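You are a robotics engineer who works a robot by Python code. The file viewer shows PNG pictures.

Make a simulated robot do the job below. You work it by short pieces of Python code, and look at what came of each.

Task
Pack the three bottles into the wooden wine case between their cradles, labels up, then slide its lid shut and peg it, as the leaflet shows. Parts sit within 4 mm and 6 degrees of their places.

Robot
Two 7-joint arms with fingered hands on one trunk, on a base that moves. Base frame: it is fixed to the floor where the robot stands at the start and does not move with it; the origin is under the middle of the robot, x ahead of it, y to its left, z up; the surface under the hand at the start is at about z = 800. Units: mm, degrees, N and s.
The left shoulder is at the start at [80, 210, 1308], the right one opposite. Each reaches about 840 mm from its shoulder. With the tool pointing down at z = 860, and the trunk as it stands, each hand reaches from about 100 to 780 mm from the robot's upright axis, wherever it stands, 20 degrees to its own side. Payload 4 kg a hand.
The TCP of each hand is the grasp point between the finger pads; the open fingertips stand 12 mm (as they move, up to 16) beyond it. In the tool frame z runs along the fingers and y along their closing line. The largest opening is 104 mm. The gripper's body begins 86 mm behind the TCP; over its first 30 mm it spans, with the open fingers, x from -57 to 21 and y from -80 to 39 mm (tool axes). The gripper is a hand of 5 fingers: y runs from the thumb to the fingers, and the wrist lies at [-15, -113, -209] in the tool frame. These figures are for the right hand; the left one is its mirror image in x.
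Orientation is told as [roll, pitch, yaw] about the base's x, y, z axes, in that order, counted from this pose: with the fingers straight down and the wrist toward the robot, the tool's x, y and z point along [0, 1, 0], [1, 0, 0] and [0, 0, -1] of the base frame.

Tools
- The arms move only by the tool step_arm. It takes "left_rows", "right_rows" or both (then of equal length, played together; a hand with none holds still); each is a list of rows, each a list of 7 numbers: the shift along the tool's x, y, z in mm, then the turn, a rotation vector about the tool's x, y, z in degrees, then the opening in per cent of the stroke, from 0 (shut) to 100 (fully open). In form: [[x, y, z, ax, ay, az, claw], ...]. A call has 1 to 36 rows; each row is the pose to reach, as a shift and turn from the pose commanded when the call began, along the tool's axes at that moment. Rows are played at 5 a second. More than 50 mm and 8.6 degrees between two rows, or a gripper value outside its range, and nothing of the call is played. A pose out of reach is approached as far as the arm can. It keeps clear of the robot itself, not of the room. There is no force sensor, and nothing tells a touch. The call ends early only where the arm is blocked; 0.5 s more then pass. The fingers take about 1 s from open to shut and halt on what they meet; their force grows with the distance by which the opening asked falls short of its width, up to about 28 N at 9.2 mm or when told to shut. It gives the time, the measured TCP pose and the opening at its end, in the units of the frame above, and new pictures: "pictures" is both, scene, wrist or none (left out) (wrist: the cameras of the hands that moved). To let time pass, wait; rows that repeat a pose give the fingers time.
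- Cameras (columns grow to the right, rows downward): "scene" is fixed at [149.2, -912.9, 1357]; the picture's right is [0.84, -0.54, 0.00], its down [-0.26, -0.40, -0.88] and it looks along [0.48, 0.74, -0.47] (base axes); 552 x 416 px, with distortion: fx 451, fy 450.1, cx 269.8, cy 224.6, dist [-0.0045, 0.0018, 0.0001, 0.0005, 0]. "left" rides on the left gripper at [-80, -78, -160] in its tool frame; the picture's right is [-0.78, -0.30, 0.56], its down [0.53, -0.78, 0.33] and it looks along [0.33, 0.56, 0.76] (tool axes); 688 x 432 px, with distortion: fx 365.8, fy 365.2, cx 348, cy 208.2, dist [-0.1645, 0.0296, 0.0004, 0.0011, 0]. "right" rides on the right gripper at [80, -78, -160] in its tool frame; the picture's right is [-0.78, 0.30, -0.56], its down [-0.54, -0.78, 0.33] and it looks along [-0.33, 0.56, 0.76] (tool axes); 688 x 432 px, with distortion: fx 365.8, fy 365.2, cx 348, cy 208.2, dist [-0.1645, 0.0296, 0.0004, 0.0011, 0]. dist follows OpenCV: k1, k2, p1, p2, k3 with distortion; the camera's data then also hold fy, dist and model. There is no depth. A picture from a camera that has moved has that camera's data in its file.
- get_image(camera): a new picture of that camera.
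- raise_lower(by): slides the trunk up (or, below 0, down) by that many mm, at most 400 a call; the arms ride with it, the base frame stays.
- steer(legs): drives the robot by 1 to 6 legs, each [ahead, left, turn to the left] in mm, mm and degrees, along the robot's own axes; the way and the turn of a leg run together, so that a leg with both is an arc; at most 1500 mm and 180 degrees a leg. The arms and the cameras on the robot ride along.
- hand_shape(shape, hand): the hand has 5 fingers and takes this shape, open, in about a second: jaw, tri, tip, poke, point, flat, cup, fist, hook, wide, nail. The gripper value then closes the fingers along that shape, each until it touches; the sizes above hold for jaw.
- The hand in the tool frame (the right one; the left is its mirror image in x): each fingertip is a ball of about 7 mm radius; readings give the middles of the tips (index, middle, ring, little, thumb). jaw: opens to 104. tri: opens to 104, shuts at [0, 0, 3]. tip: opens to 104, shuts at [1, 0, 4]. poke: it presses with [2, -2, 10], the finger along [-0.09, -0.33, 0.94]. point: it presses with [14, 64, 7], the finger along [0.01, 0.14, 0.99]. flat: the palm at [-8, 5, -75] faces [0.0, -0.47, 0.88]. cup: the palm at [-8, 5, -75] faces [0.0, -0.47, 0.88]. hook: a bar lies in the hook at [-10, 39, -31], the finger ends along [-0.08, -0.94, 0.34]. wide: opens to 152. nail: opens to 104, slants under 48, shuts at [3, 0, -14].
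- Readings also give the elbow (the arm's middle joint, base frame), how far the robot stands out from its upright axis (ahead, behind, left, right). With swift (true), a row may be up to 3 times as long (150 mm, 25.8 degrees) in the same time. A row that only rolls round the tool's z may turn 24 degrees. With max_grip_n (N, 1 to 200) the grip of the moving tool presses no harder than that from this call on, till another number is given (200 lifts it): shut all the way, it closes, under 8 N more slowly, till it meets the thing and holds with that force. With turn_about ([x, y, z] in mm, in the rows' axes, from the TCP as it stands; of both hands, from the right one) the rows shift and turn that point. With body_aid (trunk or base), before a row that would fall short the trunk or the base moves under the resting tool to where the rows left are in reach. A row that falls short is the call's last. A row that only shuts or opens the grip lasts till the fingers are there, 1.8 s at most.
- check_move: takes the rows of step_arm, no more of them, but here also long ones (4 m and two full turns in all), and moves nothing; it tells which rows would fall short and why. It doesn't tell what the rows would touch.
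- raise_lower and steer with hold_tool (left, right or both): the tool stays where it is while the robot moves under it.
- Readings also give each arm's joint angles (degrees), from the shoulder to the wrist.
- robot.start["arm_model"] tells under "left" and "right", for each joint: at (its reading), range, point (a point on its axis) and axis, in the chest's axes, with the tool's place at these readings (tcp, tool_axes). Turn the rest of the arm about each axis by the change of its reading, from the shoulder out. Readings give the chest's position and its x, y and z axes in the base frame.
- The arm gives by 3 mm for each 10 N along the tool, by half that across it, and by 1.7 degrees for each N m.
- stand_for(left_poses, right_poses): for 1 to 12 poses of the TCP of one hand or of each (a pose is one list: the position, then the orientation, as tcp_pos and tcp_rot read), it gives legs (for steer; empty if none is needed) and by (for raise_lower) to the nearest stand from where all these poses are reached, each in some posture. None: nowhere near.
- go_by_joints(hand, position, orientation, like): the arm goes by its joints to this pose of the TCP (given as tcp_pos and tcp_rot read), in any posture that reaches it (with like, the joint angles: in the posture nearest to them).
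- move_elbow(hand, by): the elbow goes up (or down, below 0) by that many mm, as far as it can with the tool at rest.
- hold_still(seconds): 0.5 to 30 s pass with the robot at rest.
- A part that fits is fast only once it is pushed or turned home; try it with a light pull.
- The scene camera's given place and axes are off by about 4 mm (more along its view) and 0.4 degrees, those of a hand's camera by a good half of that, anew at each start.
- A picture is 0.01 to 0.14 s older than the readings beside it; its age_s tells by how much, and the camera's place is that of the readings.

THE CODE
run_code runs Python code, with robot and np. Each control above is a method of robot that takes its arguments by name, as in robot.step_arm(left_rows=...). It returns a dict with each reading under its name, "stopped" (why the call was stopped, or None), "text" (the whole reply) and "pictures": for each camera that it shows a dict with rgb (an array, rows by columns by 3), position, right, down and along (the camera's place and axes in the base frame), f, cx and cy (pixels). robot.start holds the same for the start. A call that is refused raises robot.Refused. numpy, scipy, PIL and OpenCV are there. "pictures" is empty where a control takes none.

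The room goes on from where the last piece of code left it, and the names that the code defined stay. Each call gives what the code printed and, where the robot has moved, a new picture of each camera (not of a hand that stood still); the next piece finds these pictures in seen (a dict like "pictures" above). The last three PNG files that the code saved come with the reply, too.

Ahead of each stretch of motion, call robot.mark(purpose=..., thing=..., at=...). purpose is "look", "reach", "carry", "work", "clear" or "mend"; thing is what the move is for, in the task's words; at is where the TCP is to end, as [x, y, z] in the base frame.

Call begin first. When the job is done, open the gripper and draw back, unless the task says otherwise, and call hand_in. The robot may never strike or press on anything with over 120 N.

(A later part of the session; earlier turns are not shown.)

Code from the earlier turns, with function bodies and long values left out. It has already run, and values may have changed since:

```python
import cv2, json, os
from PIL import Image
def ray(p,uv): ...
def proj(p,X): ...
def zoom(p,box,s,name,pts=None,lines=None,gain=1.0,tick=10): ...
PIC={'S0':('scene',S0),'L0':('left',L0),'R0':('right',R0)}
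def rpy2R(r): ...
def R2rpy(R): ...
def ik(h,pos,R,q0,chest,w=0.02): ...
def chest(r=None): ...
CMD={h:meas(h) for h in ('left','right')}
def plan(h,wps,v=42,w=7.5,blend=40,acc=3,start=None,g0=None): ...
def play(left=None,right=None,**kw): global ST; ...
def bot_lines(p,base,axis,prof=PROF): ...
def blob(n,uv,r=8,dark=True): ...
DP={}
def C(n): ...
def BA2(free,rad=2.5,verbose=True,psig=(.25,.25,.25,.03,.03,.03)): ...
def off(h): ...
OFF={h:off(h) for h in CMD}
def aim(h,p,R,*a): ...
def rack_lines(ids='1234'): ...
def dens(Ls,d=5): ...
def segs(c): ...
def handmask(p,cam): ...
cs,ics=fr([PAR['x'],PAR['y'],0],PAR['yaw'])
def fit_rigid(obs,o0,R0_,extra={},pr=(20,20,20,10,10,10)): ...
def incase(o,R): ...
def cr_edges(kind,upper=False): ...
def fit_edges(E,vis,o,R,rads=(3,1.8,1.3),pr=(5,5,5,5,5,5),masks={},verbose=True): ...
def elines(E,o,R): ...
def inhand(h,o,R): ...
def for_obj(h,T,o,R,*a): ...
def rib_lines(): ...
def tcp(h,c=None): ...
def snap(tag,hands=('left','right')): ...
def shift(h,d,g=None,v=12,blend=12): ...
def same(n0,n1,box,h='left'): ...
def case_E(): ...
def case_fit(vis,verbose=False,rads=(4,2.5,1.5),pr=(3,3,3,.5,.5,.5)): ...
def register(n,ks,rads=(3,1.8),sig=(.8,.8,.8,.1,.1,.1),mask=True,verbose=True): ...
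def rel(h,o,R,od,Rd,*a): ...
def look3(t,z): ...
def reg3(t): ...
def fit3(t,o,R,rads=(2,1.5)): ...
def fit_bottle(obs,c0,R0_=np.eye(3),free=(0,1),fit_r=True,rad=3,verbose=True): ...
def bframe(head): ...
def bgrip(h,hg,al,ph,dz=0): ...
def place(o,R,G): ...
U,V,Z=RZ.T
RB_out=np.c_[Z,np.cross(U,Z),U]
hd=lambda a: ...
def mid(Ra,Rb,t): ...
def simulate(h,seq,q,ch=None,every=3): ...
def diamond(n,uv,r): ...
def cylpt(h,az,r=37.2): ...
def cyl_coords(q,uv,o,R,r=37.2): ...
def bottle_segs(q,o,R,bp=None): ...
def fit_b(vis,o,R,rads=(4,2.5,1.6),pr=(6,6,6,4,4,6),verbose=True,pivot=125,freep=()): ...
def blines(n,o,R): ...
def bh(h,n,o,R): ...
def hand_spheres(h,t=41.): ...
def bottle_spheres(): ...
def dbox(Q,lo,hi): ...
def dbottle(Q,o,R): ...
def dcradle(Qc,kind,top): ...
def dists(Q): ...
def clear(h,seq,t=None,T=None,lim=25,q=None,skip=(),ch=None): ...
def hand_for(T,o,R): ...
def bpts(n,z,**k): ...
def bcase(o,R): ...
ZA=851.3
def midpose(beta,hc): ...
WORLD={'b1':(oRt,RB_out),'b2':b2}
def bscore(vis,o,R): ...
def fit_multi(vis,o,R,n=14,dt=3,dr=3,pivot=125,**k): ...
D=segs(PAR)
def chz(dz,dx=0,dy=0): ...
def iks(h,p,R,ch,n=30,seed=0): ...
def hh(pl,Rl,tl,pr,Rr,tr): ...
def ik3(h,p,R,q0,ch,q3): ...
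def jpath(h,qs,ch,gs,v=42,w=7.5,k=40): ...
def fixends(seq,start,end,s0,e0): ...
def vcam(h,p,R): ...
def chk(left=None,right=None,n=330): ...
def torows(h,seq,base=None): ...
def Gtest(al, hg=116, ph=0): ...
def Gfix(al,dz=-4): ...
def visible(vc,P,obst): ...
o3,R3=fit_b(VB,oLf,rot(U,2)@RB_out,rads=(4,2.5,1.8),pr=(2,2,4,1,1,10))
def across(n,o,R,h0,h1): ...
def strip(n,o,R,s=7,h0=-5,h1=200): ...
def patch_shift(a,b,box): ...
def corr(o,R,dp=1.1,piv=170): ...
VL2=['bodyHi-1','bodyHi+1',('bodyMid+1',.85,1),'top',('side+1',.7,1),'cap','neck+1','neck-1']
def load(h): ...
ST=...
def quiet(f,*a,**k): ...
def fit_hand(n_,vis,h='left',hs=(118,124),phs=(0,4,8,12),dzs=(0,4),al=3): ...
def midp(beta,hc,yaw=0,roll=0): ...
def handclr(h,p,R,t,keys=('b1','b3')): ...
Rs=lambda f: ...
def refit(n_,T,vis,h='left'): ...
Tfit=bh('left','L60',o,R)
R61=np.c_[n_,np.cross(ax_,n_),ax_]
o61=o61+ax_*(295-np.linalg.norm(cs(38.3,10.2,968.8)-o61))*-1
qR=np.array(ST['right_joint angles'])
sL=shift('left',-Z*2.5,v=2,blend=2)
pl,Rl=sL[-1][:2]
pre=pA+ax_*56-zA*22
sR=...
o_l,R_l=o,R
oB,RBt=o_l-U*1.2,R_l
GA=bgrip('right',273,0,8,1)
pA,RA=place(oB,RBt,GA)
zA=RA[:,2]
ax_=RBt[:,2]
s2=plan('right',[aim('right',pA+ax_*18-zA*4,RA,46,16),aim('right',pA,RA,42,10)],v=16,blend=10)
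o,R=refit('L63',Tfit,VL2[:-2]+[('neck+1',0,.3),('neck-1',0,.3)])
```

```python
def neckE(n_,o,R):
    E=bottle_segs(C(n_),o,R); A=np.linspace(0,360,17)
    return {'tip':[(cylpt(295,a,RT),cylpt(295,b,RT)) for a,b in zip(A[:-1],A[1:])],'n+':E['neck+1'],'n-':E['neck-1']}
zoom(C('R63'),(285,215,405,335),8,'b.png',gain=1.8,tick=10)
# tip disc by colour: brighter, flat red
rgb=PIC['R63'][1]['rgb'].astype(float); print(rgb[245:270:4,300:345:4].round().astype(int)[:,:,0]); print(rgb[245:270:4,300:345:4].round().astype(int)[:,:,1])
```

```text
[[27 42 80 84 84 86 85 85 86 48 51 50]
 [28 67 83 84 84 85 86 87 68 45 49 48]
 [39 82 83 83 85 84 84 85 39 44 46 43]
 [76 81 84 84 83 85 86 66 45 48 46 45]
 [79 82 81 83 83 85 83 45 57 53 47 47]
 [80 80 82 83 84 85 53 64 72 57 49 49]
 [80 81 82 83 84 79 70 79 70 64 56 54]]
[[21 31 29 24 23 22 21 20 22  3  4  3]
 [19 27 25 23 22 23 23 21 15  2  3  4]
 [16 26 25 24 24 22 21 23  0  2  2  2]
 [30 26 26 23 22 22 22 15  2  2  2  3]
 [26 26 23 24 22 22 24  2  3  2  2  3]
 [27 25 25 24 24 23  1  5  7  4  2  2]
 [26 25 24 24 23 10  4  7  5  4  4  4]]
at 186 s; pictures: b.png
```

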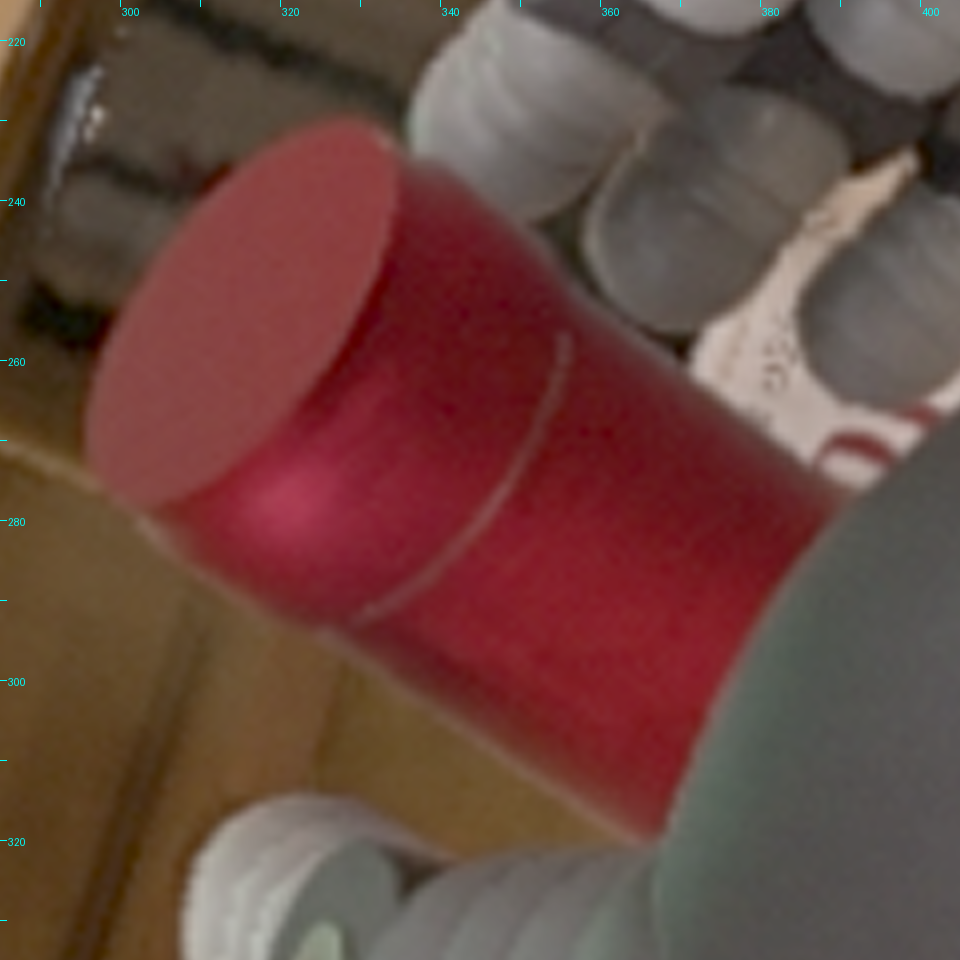

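```python
def disc(n_,seed):
    rgb=cv2.GaussianBlur(PIC[n_][1]['rgb'].astype(np.float32),(0,0),.7); s_=np.median(rgb[seed[1]-3:seed[1]+4,seed[0]-3:seed[0]+4].reshape(-1,3),0)
    m_=(np.abs(rgb[...,0]-s_[0])<.22*s_[0])&(np.abs(rgb[...,1]-s_[1])<.45*s_[1]+2)
    m_=cv2.morphologyEx(m_.astype(np.uint8),cv2.MORPH_OPEN,np.ones((5,5),np.uint8)); n,lab=cv2.connectedComponents(m_); m_=lab==lab[seed[1],seed[0]]
    cnt=max(cv2.findContours(m_.astype(np.uint8),cv2.RETR_EXTERNAL,cv2.CHAIN_APPROX_NONE)[0],key=len); e=cv2.fitEllipse(cnt); return np.array(e[0]),e[1],m_.sum()
def tip_in(n_,seed,prior):
    c_,ax2,ar=disc(n_,seed); q=C(n_); d=ray(q,c_); d=np.array(d).reshape(-1)[-3:]; d/=np.linalg.norm(d); P=q['position']+d*((prior-q['position'])@d)
    pt,Rt=tcp('right',PIC[n_][1]); print(n_,c_.round(1),np.round(ax2,1),ar,'tool',(Rt.T@(P-pt)).round(1),'prior',(Rt.T@(prior-pt)).round(1),'case',ics(P).round(1)); return P
P=tip_in('R63',(315,254),o+295*R[:,2])
```

```text
R63 [315.3 254.5] [23.7 55.7] 1093 tool [23.3 -0.1 -4.6] prior [20.2 -1.8 -5. ] case [ 36.4  11.4 965.5]
at 186 s; pictures: none, as the robot has not moved
```

```python
p0,R0=CMD['right']; p1=p0+ax_*3.3-R0[:,2]*.4
play(right=[(p1,R0,38),(p1,R0,34),(p1,R0,0)],max_grip_n=200); print(ST['right_fingertips'],load('right'))
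ST=robot.hold_still(seconds=0.6); print(ST['right_fingertips'],ST['right_width'],load('right'))
snap('64'); P=tip_in('R64',(322,258),P)
o,R=refit('L64',Tfit,VL2[:-3]); bcase(o,R); bh('left','L64',o,R)
zoom(C('R64'),(250,170,480,380),4.5,'b.png',gain=1.6,tick=20)
```

```text
t 187.7 stopped None
right [578.1 -87.2 956.2] [16.8  0.7 95.8] w 24.2 err [ 1.2 -0.7  0.8] [0.0, 0.06, 0.14] q [ 32.8  47.2 -67.6  79.   82.2 -92.3 -52.7] elb [420.7, -362.7, 1099.0]
[[4.2, 19.1, 4.0], [-11.3, 21.4, 2.7], [-26.9, 20.7, -0.2], [-42.0, 17.7, -12.5], [0.5, -15.2, 1.7]] 10.1
[[5.8, 19.9, 4.0], [-11.3, 21.4, 2.7], [-26.9, 20.7, -0.2], [-42.0, 17.7, -12.5], [0.5, -16.2, 2.1]] 24.1 12.0
R64 [324.3 253.3] [24.3 53.8] 1079 tool [19.5  2.6 -5.9] prior [20.5  0.  -4.1] case [ 37.9  14.  966.9]
score 45
base [308.8  -3.  843.3] top [ 40.4  11.7 964.8] label roll -0.5
L64 h at tcp 124.4 axis y,z [ 0.3 -6.1] dir y,z deg [  3.2 -19.3] label deg 12.4
at 188 s; pictures: scene, right, b.png
```

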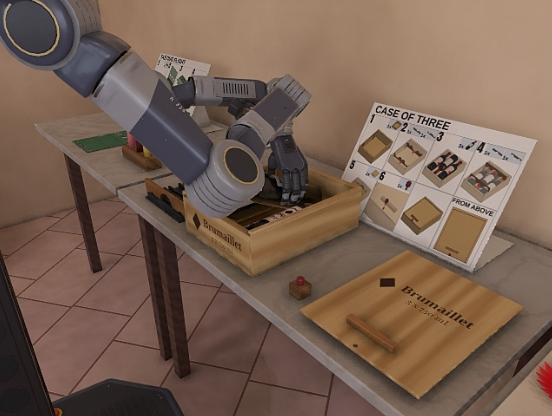

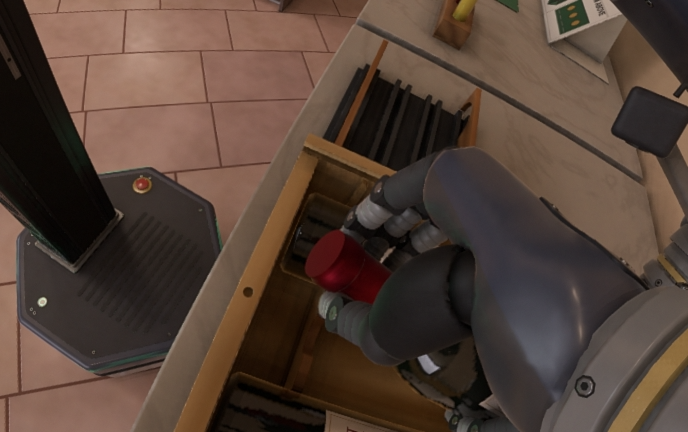

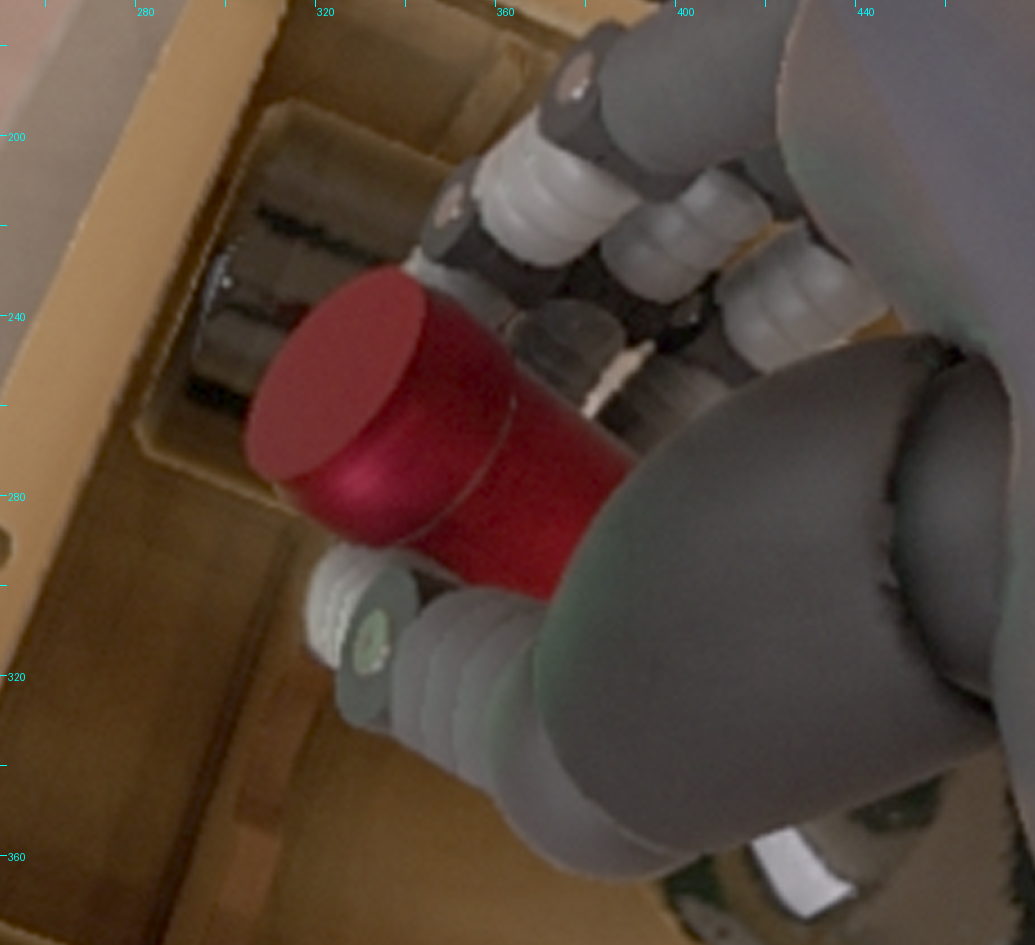

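```python
pl,Rl=CMD['left']
robot.mark(purpose='clear',thing='middle bottle (left hand lets go)',at=(pl-Rl[:,2]*110+V*120).round(0).tolist())
play(left=[(pl,Rl,60),(pl,Rl,67)]); print(ST['left_fingertips'],ST['right_fingertips'],ST['right_width']); snap('65')
P=tip_in('R65',(324,254),P)
o,R=refit('L65',Tfit,VL2[:-3]); bcase(o,R); bh('left','L65',o,R)
zoom(C('L65'),(150,100,600,432),2.6,'a.png',gain=1.5,tick=20,lines=blines('L65',o,R))
```

```text
t 189.4 stopped None
left [715.4 -73.8 888.4] [ -5.8   8.6 -93.1] w 72.4 err [-0.5 -0.1  0.1] [0.12, -0.17, -0.13] q [-31.1  58.1  42.9  31.   -6.7 -84.1 -83.7] elb [454.6, 53.2, 1136.9]
[[-5.4, 42.6, 4.2], [10.3, 42.2, 3.3], [27.0, 43.8, 0.5], [43.0, 43.3, -12.3], [0.5, -43.5, 2.4]] [[5.8, 19.9, 4.0], [-11.3, 21.4, 2.7], [-26.9, 20.7, -0.2], [-42.0, 17.7, -12.5], [0.5, -16.2, 2.1]] 23.6
R65 [324.2 253.8] [24.7 53.9] 1087 tool [19.5  2.4 -5.9] prior [19.2  2.1 -5.9] case [ 37.7  14.2 967. ]
score 45
base [307.8  -0.9 842.5] top [ 38.9  14.  963. ] label roll -0.9
L65 h at tcp 123.7 axis y,z [ 0.3 -5.2] dir y,z deg [  3.1 -19.2] label deg 11.9
at 189 s; pictures: scene, left, a.png
```

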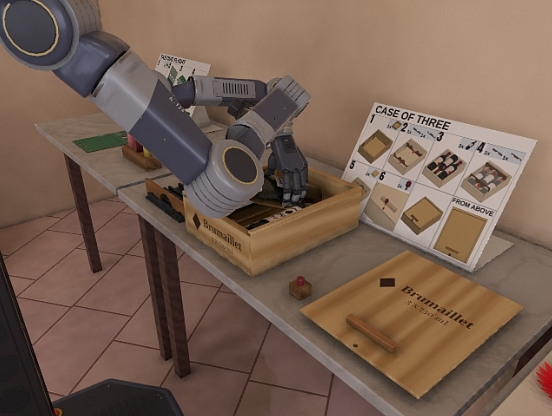

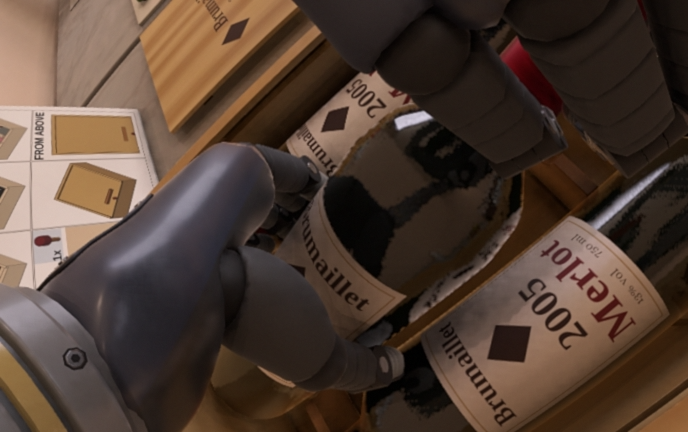

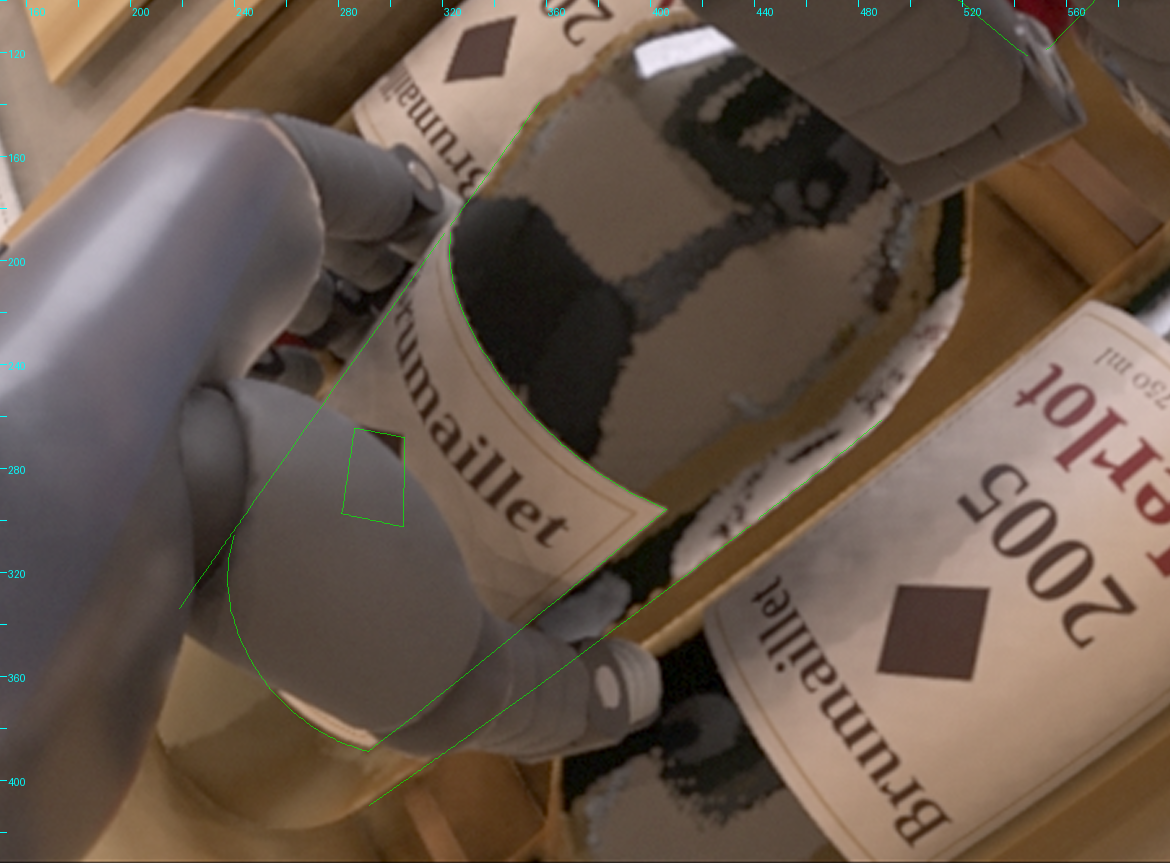

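```python
oB,RBt=o,R; WORLD['b2']=(oB,RBt)
m=handmask(PIC['L65'][1],'left'); 
def visible(vc,P,obst,m):
    uv=proj(vc,P); out=[]
    for (u,v),p in zip(uv,P):
        if not(5<u<683 and 5<v<427): out.append('out'); continue
        if m[int(v),int(u)]: out.append('own'); continue
        d=p-vc['position']; L=np.linalg.norm(d); d/=L; w=obst[:,:3]-vc['position']; t=np.clip(w@d,0,L); dd=np.linalg.norm(w-np.outer(t,d),axis=1)-obst[:,3]
        out.append('hid' if dd.min()<0 else (int(u),int(v)))
    return out
print(m[300,100],m[100,500])
A=hand_spheres('right',20); obst=np.c_[A[:,:3]@CMD['right'][1].T+CMD['right'][0],A[:,3]]
Pv=np.array([cs(322,0,880),cs(322,30,900),cs(255,0,888),cs(190,0,890),cs(155,0,910),cs(150,80,888),cs(150,-80,888),cs(66,20,853)])
qL=np.array(ST['left_joint angles'])
for u,v,z,rpy in ((260,120,1010,(0,0,-80)),(290,130,1010,(0,0,-70)),(240,150,1010,(0,-10,-50)),(210,160,1010,(0,-10,-35)),(190,170,1010,(0,-10,-20)),(200,150,1000,(0,-10,-20))):
    p_,R_=cs(u,v,z),rpy2R(rpy); q,e=ik('left',p_,R_,qL,chest())
    print(u,v,z,rpy,visible(vcam('left',p_,R_),Pv,obst,m),q.round(),round(e,1),hh(p_,R_,45,*CMD['right'],20)[0])
```

```text
True False
260 120 1010 (0, 0, -80) ['own', 'own', (394, 184), (452, 146), (480, 112), (541, 194), (453, 69), (593, 107)] [ -22.   61.   47.   54.   -3. -101.  -87.] 0.0 115.4
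290 130 1010 (0, 0, -70) [(381, 184), (376, 203), (440, 153), (508, 122), (544, 90), (596, 184), (518, 42), (660, 103)] [-20.  62.  48.  51.  -5. -95. -81.] 0.0 155.6
240 150 1010 (0, -10, -50) [(401, 178), (385, 194), (457, 166), (526, 155), (565, 133), (578, 242), (572, 78), 'out'] [-36.  48.  62.  83.   3. -93. -71.] 0.0 134.1
210 160 1010 (0, -10, -35) [(419, 151), (398, 164), (472, 150), (539, 153), (579, 142), (562, 253), 'hid', 'out'] [-49.  43.  70.  98.  -1. -87. -60.] 0.0 126.9
190 170 1010 (0, -10, -20) [(454, 122), (429, 133), (504, 133), (570, 151), (610, 150), (563, 258), 'hid', 'out'] [-64.  46.  83. 107. -11. -77. -52.] 0.0 124.8
200 150 1000 (0, -10, -20) [(446, 133), (420, 145), (498, 146), (566, 168), (609, 169), (557, 284), 'hid', 'out'] [-65.  45.  81. 103. -12. -73. -48.] 0.0 103.2
at 189 s; pictures: none, as the robot has not moved
```

```python
zl=Rl[:,2]; pO,RO=cs(232,155,1010),rpy2R((0,-10,-45))
s=[(pl,Rl,72)]+plan('left',[(pl-zl*10,Rl,76,9),(pl-zl*55+U*10,Rl,80,22),(pl-zl*95+U*25+V*50,mid(Rl,RO,.25),65),(pO,RO,40)],v=30,blend=18,g0=72)
clear('left',s,q=qL,lim=14); print([float(hh(p,R_,46,*CMD['right'],20)[0]) for p,R_,g in s]); chk(left=s)
play(left=s); snap('66'); P=tip_in('R66',(324,254),P)
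register('L66',[('oR',0.45,1),('iR',0.45,.95),('oB',0.15,.98),('oL',.2,.6),('iL',.2,.6)],rads=(4,2.5,1.8))
zoom(C('L66'),(330,20,688,330),3.6,'a.png',gain=1.5,tick=20,lines=blines('L66',oB,RBt)+[np.array(D[k]) for k in ['oL','oR','oB','iL','iR','fi','fo']]+bot_lines(C('L66'),oB,RBt[:,2],[(0,34),(4,37)]))
```

```text
13 rows; closest: {('hand', 'b1'): (2.0, 0), ('hand', 'b3'): (8.1, 0), ('hand', 'b2'): (-0.9, 0)}
[18.7, 21.0, 29.3, 43.4, 52.2, 58.2, 69.4, 80.1, 87.5, 97.1, 110.7, 126.7, 133.9]
13 rows: every row is in reach left 
t 192.7 stopped None
left [ 730.2   81.8 1011.6] [  0.   -9.9 -45. ] w 40.2 err [-3.   1.4  1.6] [0.07, 0.07, 0.0] q [-40.1  45.8  64.   89.9   2.4 -92.5 -67.4] elb [396.3, 41.8, 1091.0]
R66 [324.1 254. ] [24.4 54.3] 1089 tool [19.4  2.3 -5.7] prior [19.5  2.  -5.5] case [ 37.8  14.5 967.1]
L66 [1.3, -1.01, 0.3, -0.03, -0.05, 0.01] [('oR', 41, -0.0), ('iR', 38, 0.0), ('oB', 33, 0.0), ('oL', 57, 0.0), ('iL', 52, 0.0)]
at 193 s; pictures: scene, left, a.png
```

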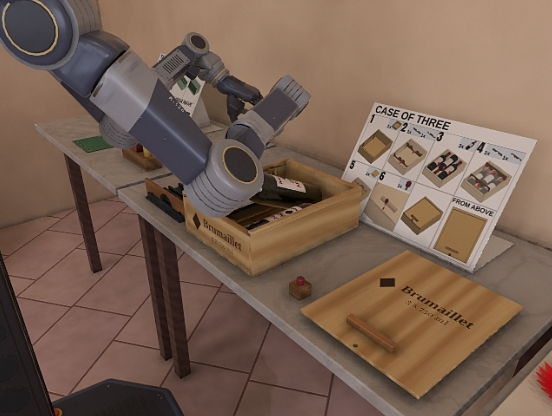

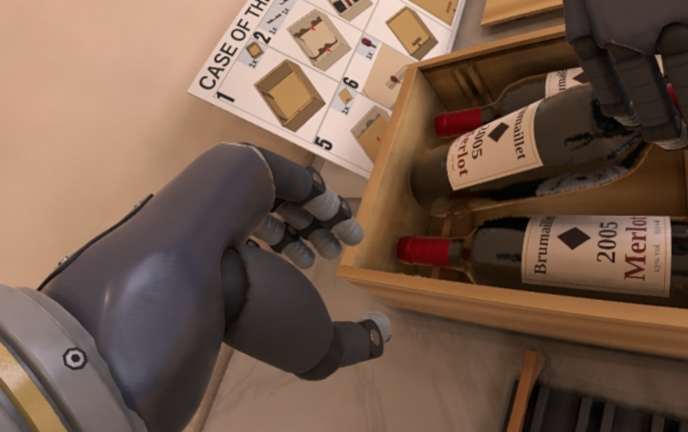

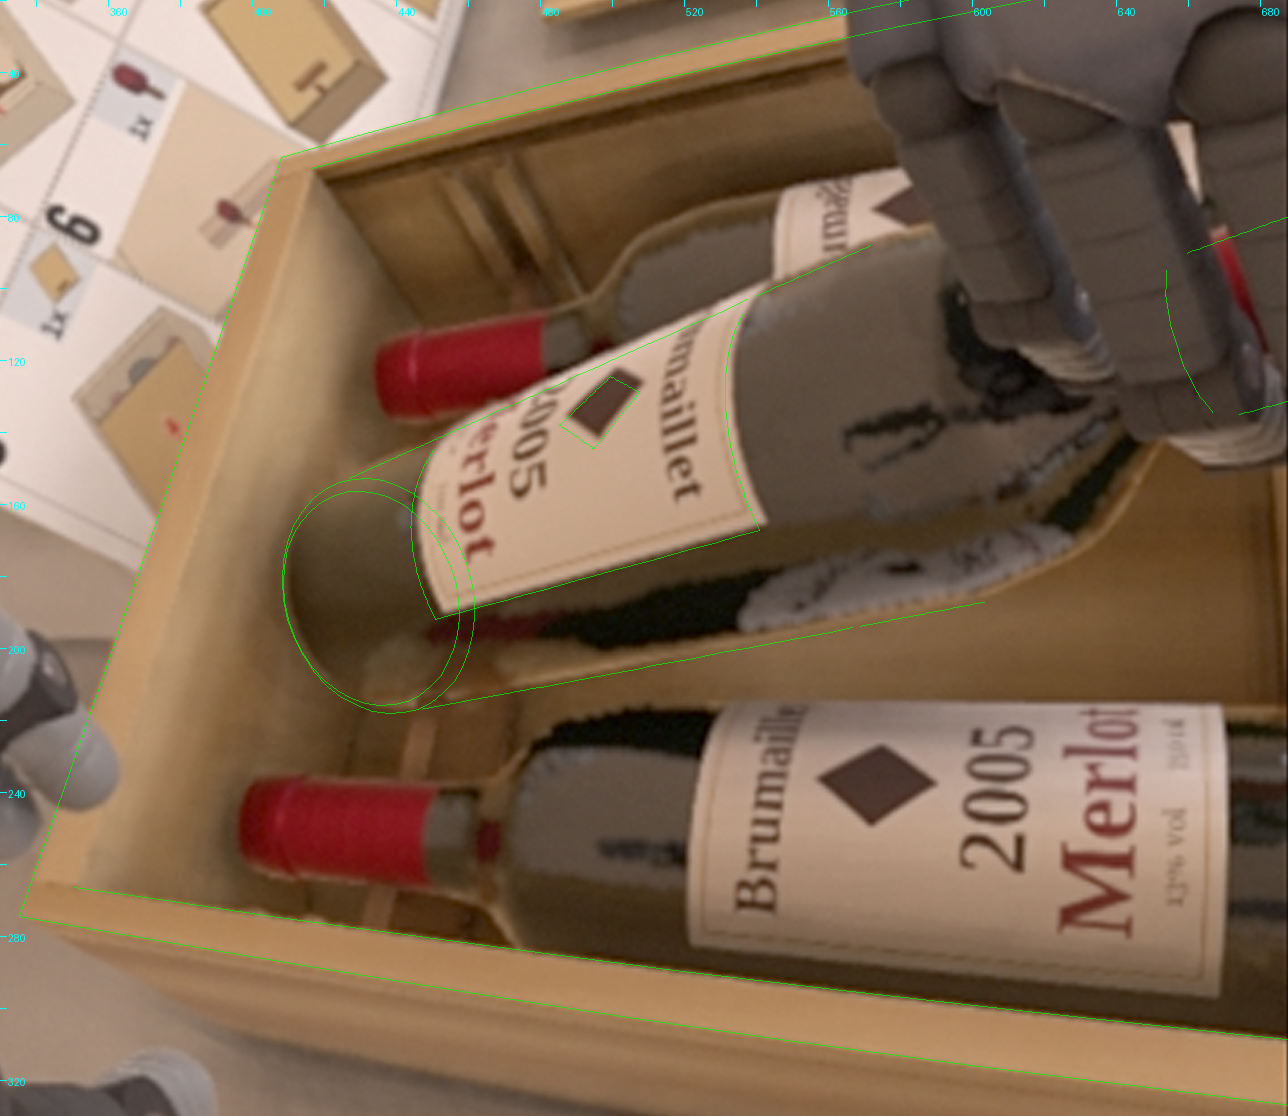

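```python
VL66=['dia','top','bot','side+1','side-1','bodyMid+1','bodyMid-1','bodyHi+1','bodyHi-1']
o,R=fit_b({'L66':VL66},oB+RBt[:,2]*2,RBt,rads=(4,2.5,1.8),pr=(2,2,3,1,1,6)); bcase(o,R)
def fit_both(nL,vis,nR,seed,o,R,seat=True):
    """left-camera edges, the tip in the right camera, and the base resting in the notch"""
    o,R=fit_b({nL:vis},o,R,rads=(4,2.5,1.8),pr=(1.5,1.5,3,.7,.7,6),verbose=False)
    P=quiet(tip_in,nR,seed,o+295*R[:,2]); c=cs(277.8,0,ZA-37); l=R.T@(c-o)
    print('tip by right cam',ics(P).round(1),'| notch edge in bottle frame (−37 if resting)',l.round(1),'beta',round(np.degrees(np.arcsin(R[2,2])),1)); bcase(o,R); return o,R,P
o,R,P=fit_both('L66',VL66,'R66',(324,254),o,R)
o3b,R3b=fit_b({'L66':['dia','top','bot','side+1','side-1','cap','neck+1','neck-1']},o3,R3,rads=(4,2.5,1.8),pr=(.6,.6,3,.2,.2,10)); bcase(o3b,R3b)
strip('L66',cs(24,79.7,851.3),RB_out,h0=40,h1=260).save('b.png')
```

```text
sd [0.58, 0.55, 0.79, 0.2, 0.18, 0.33] [('L66', 'dia', 13, -0.1), ('L66', 'top', 16, 0.1), ('L66', 'bot', 16, 0.0), ('L66', 'side+1', 23, -0.2), ('L66', 'bodyMid+1', 14, 0.5), ('L66', 'bodyMid-1', 21, 0.3), ('L66', 'bodyHi+1', 5, -0.1), ('L66', 'bodyHi-1', 6, -0.9)]
base [303.7  -2.9 844.3] top [ 37.1  16.4 969. ] label roll -0.6
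tip by right cam [ 37.7  14.3 967.4] | notch edge in bottle frame (−37 if resting) [-38.    2.1  11.8] beta 24.9
base [304.3  -3.2 843.8] top [ 37.3  15.4 967.8] label roll -0.6
sd [0.24, 0.22, 0.08, 0.1, 0.12, 0.6] [('L66', 'dia', 3, -0.0), ('L66', 'top', 21, 0.1), ('L66', 'bot', 20, -0.0), ('L66', 'side-1', 36, -0.1), ('L66', 'cap', 10, -0.1), ('L66', 'neck+1', 4, 0.1), ('L66', 'neck-1', 6, 0.3)]
base [ 24.3  78.6 853. ] top [319.3  78.9 848.6] label roll 4.8
at 193 s; pictures: b.png
```

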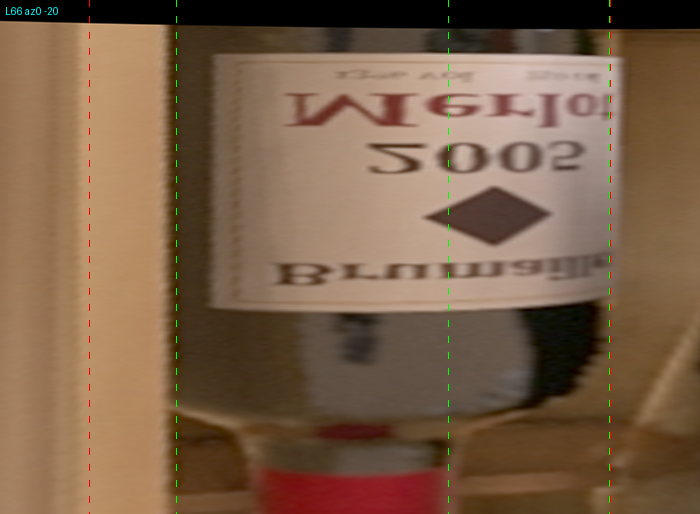

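```python
for a,b in (('R39','R41'),('R41','R59'),('R59','R60'),('R60','R61')):
    print(a,b,'b3',patch_shift(PIC[a][1],PIC[b][1],(132,100,170,135)) if b in('R41','R59') else None,'b1',patch_shift(PIC[a][1],PIC[b][1],(150,228,235,270)),'case',patch_shift(PIC[a][1],PIC[b][1],(20,20,60,70)),patch_shift(PIC[a][1],PIC[b][1],(20,280,120,350)),'cradle F',patch_shift(PIC[a][1],PIC[b][1],(90,160,120,215)),'b3 outline',patch_shift(PIC[a][1],PIC[b][1],(50,140,95,160)))
oo=cs(24,79.7,851.3); Is=[strip(n_,oo,RB_out,h0=40,h1=230) for n_ in ('L58','L59','L60','L61','L65','L66')]
W,H=Is[0].size; I=Image.new('RGB',(2*W,3*H))
for i,x in enumerate(Is): I.paste(x,((i%2)*W,(i//2)*H))
I.save('a.png')
```

```text
R39 R41 b3 [0.10999999940395355, 0.07999999821186066] b1 [0.1599999964237213, 0.11999999731779099] case [0.12999999523162842, 0.05999999865889549] [0.17000000178813934, 0.15000000596046448] cradle F [0.17000000178813934, 0.12999999523162842] b3 outline [0.09000000357627869, 0.10000000149011612]
R41 R59 b3 [-0.6000000238418579, -0.4099999964237213] b1 [-0.5799999833106995, -0.550000011920929] case [-0.25999999046325684, -0.6600000262260437] [-1.059999942779541, -0.6000000238418579] cradle F [-0.6299999952316284, -0.5] b3 outline [-0.36000001430511475, -0.5299999713897705]
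R59 R60 b3 None b1 [0.09000000357627869, -0.15000000596046448] case [0.23999999463558197, 0.009999999776482582] [0.029999999329447746, -0.20999999344348907] cradle F [0.03999999910593033, 0.0] b3 outline [0.20999999344348907, -0.10999999940395355]
R60 R61 b3 None b1 [0.029999999329447746, 0.3700000047683716] case [-0.05000000074505806, 0.0] [-0.019999999552965164, 0.10000000149011612] cradle F [-0.03999999910593033, 0.15000000596046448] b3 outline [-0.07000000029802322, 0.10999999940395355]
at 193 s; pictures: a.png
```

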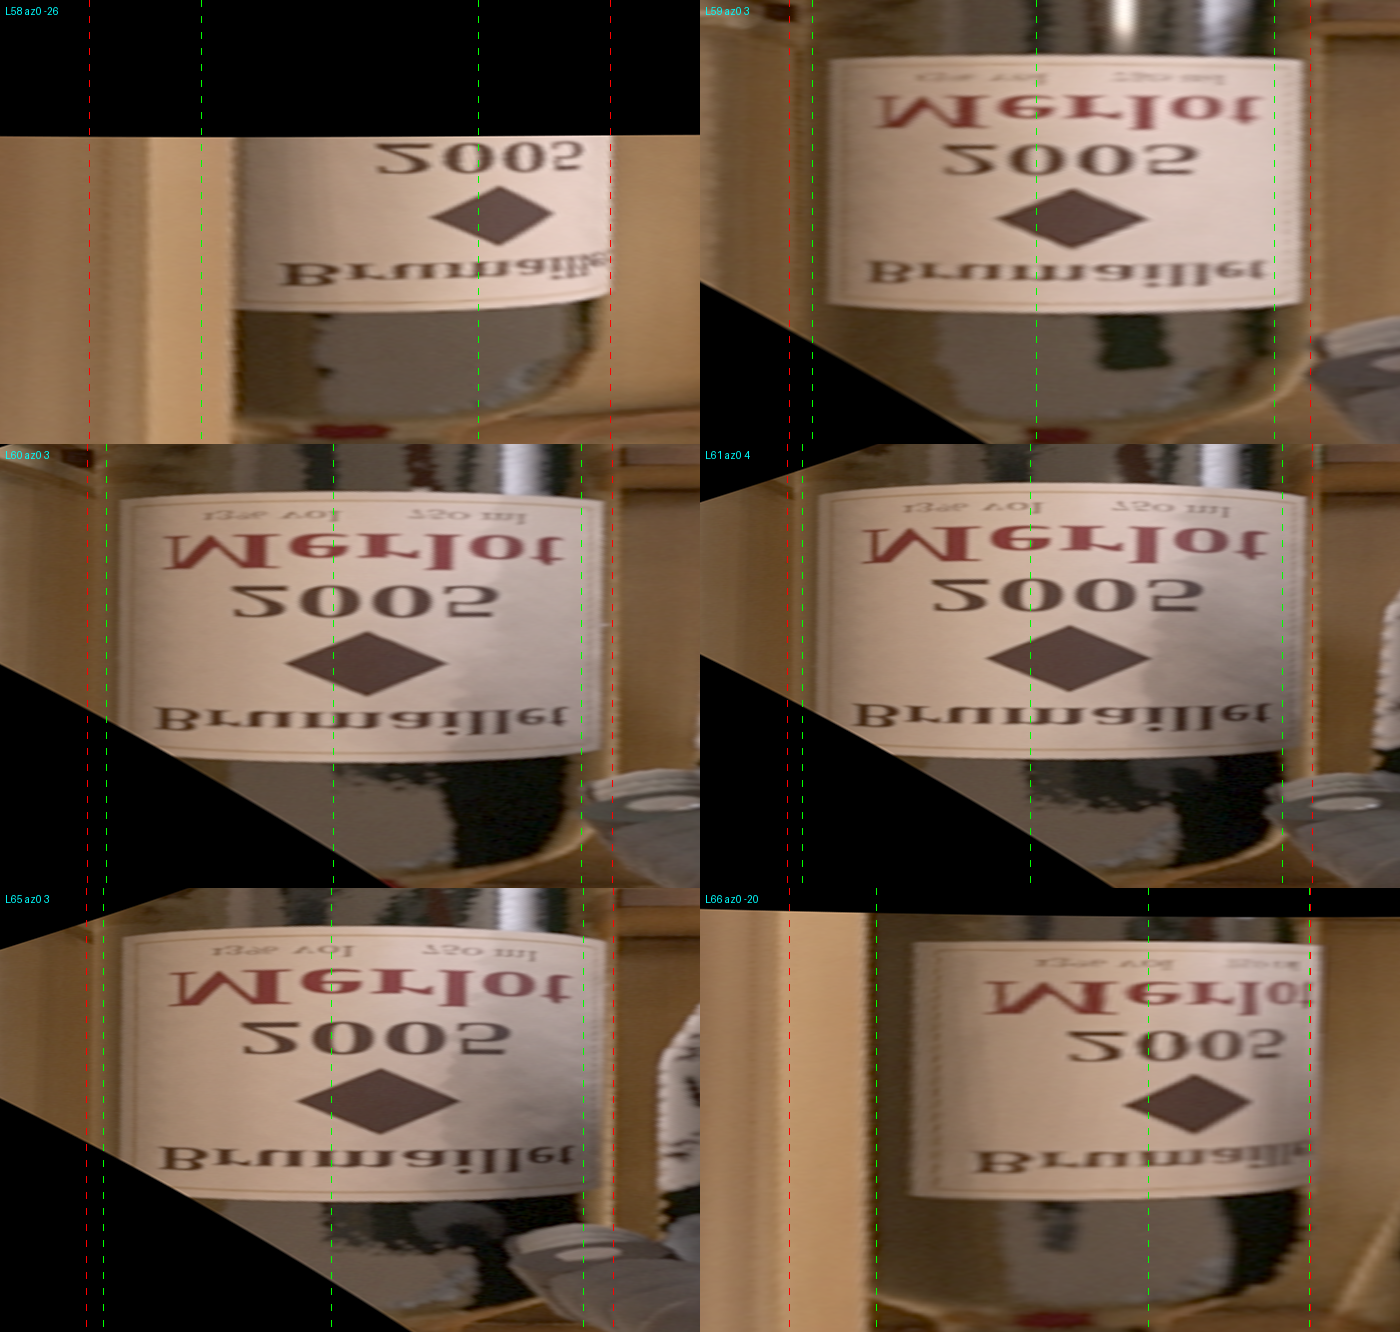

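```python
ST=robot.hold_still(seconds=3); snap('67',('left',)); print(ST['time'])
a,b=PIC['L66'][1],PIC['L67'][1]
def shifts(a,b): print('b3',patch_shift(a,b,(545,218,665,280)),'b3 cap',patch_shift(a,b,(390,230,450,272)),'b2',patch_shift(a,b,(460,130,530,170)),'b1',patch_shift(a,b,(543,72,580,88)),'case',patch_shift(a,b,(395,50,480,100)),patch_shift(a,b,(340,255,420,300)))
shifts(a,b)
```

```text
195.7
b3 [-0.0, -0.30000001192092896] b3 cap [-0.12999999523162842, -0.07000000029802322] b2 [-0.18000000715255737, -0.10999999940395355] b1 [-0.33000001311302185, -0.3499999940395355] case [-0.4099999964237213, -0.07000000029802322] [-0.25, 0.03999999910593033]
at 196 s; pictures: scene
```

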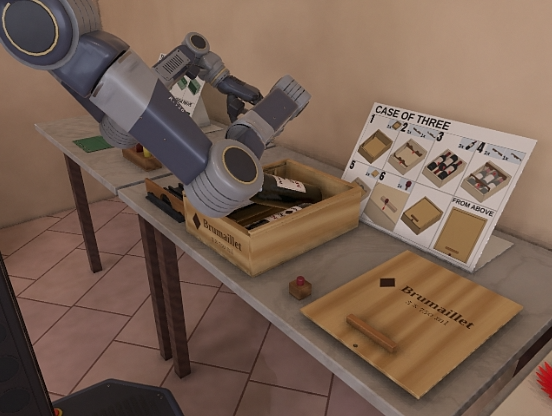

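```python
ST=robot.hold_still(seconds=4); snap('68',('left',)); shifts(PIC['L67'][1],PIC['L68'][1])
print(patch_shift(PIC['L67'][1],PIC['L68'][1],(500,345,680,420)),patch_shift(PIC['L67'][1],PIC['L68'][1],(480,0,560,50)))
```

```text
b3 [0.10000000149011612, -0.029999999329447746] b3 cap [0.12999999523162842, 0.009999999776482582] b2 [0.0, -0.029999999329447746] b1 [0.10999999940395355, -0.17000000178813934] case [0.009999999776482582, -0.05000000074505806] [0.5, 0.009999999776482582]
[-0.05999999865889549, -0.03999999910593033] [0.15000000596046448, -0.05999999865889549]
at 200 s; pictures: scene
```

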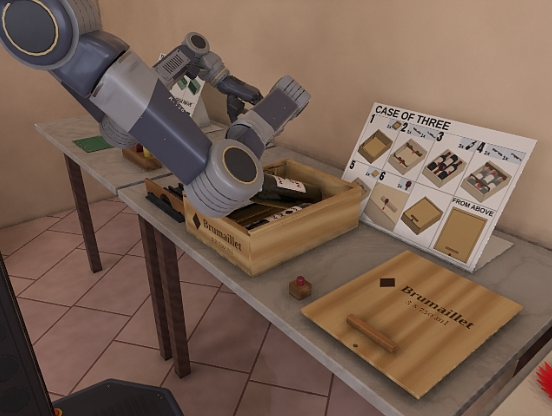

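```python
oN=cs(304.3,-1.5,843.3); tipN=cs(37.6,14.6,967.4); ax_=(tipN-oN)/np.linalg.norm(tipN-oN); oN=tipN-295*ax_
n_=R[:,0]-ax_*(R[:,0]@ax_); n_/=np.linalg.norm(n_); RN=np.c_[n_,np.cross(ax_,n_),ax_]; bcase(oN,RN); print((RN.T@(cs(277.8,0,ZA-37)-oN)).round(1))
pt,Rt=tcp('right',PIC['R66'][1]); TA=(Rt.T@(oN-pt),Rt.T@RN); WORLD.pop('b2',None)
way=[(22,16,2.6),(19,20,1.5),(15.5,24.5,.5),(12.5,27.5,0),(8,32.5,0),(4.5,36.2,0),(2.2,38.4,0)]
W=[rel('right',oN,RN,*midp(b,hc,y,0),0,12) for b,hc,y in way]
s=plan('right',W,v=12,w=3.2,blend=10)
pc,Rc_=CMD['right']; TAc=(Rc_.T@(oN-pc),Rc_.T@RN)
qR=np.array(ST['right_joint angles'])
for i in range(0,len(s),2):
    p,R_,g=s[i]; o_,Rb=place(p,R_,TAc); print(i,ics(o_).round(1),ics(o_+295*Rb[:,2]).round(1),end=' '); clear('right',[(p+pt-pc,R_,0)],t=20,T=TA,lim=7)
simulate('right',s,qR,every=5); chk(right=s)
```

```text
base [304.7  -1.5 843.1] top [ 37.6  14.6 967.4] label roll -0.6
[-37.5   0.5  12.3]
0 [305.   -1.5 843. ] [ 36.8  14.  964.8] 1 rows; closest: {('held', 'floor'): (4.5, 0), ('held', 'wallB'): (6.2, 0), ('held', 'crB'): (0.6, 0)}
2 [307.3  -1.2 842.6] [ 32.2   9.7 948.7] 1 rows; closest: {('held', 'floor'): (3.4, 0), ('held', 'wallB'): (5.8, 0), ('held', 'crB'): (0.8, 0)}
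4 [310.   -0.6 843. ] [ 28.6   4.6 931.5] 1 rows; closest: {('held', 'floor'): (3.2, 0), ('held', 'wallB'): (5.0, 0), ('held', 'crB'): (0.8, 0)}
6 [312.2  -0.1 844. ] [ 25.7   1.  914.4] 1 rows; closest: {('held', 'floor'): (3.7, 0), ('held', 'wallF'): (6.6, 0), ('held', 'wallB'): (4.9, 0), ('held', 'crB'): (0.4, 0)}
8 [314.2  -0.  845.5] [ 23.7  -0.  896.8] 1 rows; closest: {('held', 'floor'): (4.4, 0), ('held', 'wallF'): (5.6, 0), ('held', 'wallB'): (5.1, 0), ('held', 'crB'): (0.9, 0)}
10 [316.1  -0.  847.3] [ 22.8  -0.  879.7] 1 rows; closest: {('held', 'floor'): (5.0, 0), ('held', 'wallF'): (5.7, 0), ('held', 'wallB'): (5.5, 0), ('held', 'crB'): (0.7, 0)}
12 [317.4  -0.  849.5] [ 22.8  -0.  863.6] 1 rows; closest: {('hand', 'crF'): (0.9, 0), ('held', 'floor'): (6.1, 0), ('held', 'wallF'): (6.6, 0), ('held', 'wallB'): (6.2, 0), ('held', 'crF'): (3.5, 0), ('held', 'crB'): (0.4, 0), ('held', 'b1'): (6.4, 0)}
0 [576. -87. 953.] [ 33.  47. -68.  78.  82. -92. -54.] 0.0 elb [ 419. -363. 1096.] wr [ 660. -191. 1151.]
5 [570. -99. 914.] [ 41.  40. -73.  83.  75. -87. -64.] 0.0 elb [ 380. -369. 1074.] wr [ 628. -205. 1120.]
10 [ 567. -101.  874.] [ 50.  32. -79.  87.  66. -79. -73.] 0.0 elb [ 335. -364. 1052.] wr [ 592. -211. 1084.]
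13 [ 567. -101.  857.] [ 55.  29. -82.  87.  62. -75. -78.] 0.0 elb [ 316. -359. 1043.] wr [ 578. -213. 1067.]
14 rows: every row is in reach right
at 200 s; pictures: scene
```

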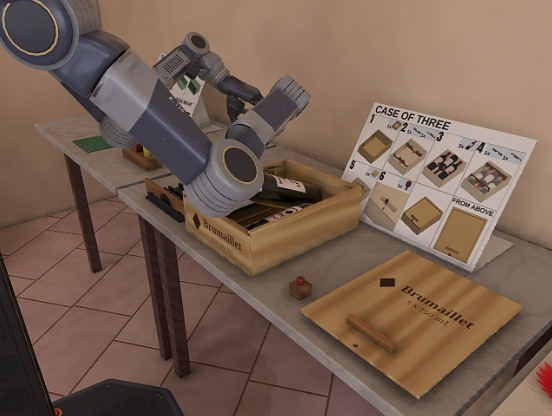

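```python
robot.mark(purpose='carry',thing='middle bottle',at=W[-1][0].round(0).tolist())
play(right=plan('right',W[:3],v=12,w=3.2,blend=10)); print(ST['right_fingertips'],ST['right_width']); snap('69')
DP['L69']=DP['L66'].copy(); register('L69',[('oR',0.45,1),('iR',0.45,.95),('oB',0.15,.98),('oL',.2,.6),('iL',.2,.6)],rads=(3,1.8))
o,R=place(*tcp('right',PIC['R69'][1]),TA); bcase(o,R)
P=tip_in('R69',(324,254),o+295*R[:,2])
o,R,P=fit_both('L69',VL66,'R69',(324,254),o,R)
zoom(C('L69'),(330,20,688,330),3.2,'a.png',gain=1.5,tick=20,lines=blines('L69',o,R))
zoom(C('R69'),(100,60,520,432),2.6,'b.png',gain=1.5,tick=20,lines=[np.array(D[k]) for k in ['oL','oR','oB','iL','iR','fi','fo']])
```

```text
t 201.3 stopped None
right [569.1 -99.  912.1] [ 7.2 -0.1 98.2] w 23.5 err [-0.8 -0.1 -1.2] [0.21, -0.08, -0.03] q [ 41.9  39.8 -73.6  84.1  74.5 -86.2 -63.8] elb [378.0, -369.3, 1073.2]
[[5.8, 19.9, 4.0], [-11.2, 19.6, 2.9], [-28.2, 21.6, 0.0], [-42.0, 17.7, -12.5], [1.4, -16.4, 1.6]] 23.5
L69 [1.32, -1.0, 0.26, -0.04, -0.05, -0.01] [('oR', 40, -0.0), ('iR', 39, 0.0), ('oB', 28, 0.0), ('oL', 57, 0.0), ('iL', 53, 0.0)]
base [310.8  -0.6 842.6] top [ 26.2   2.1 920.3] label roll -0.6
R69 [323.8 253.7] [24.3 54.3] 1091 tool [19.8  2.4 -5.9] prior [19.7  2.4 -6. ] case [ 26.1   2.  920.3]
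tip by right cam [ 25.8   1.4 921.5] | notch edge in bottle frame (−37 if resting) [-37.    1.8  24. ] beta 15.3
base [310.6  -2.5 843.7] top [ 26.    1.  921.3] label roll -0.8
at 201 s; pictures: scene, right, a.png, b.png
```

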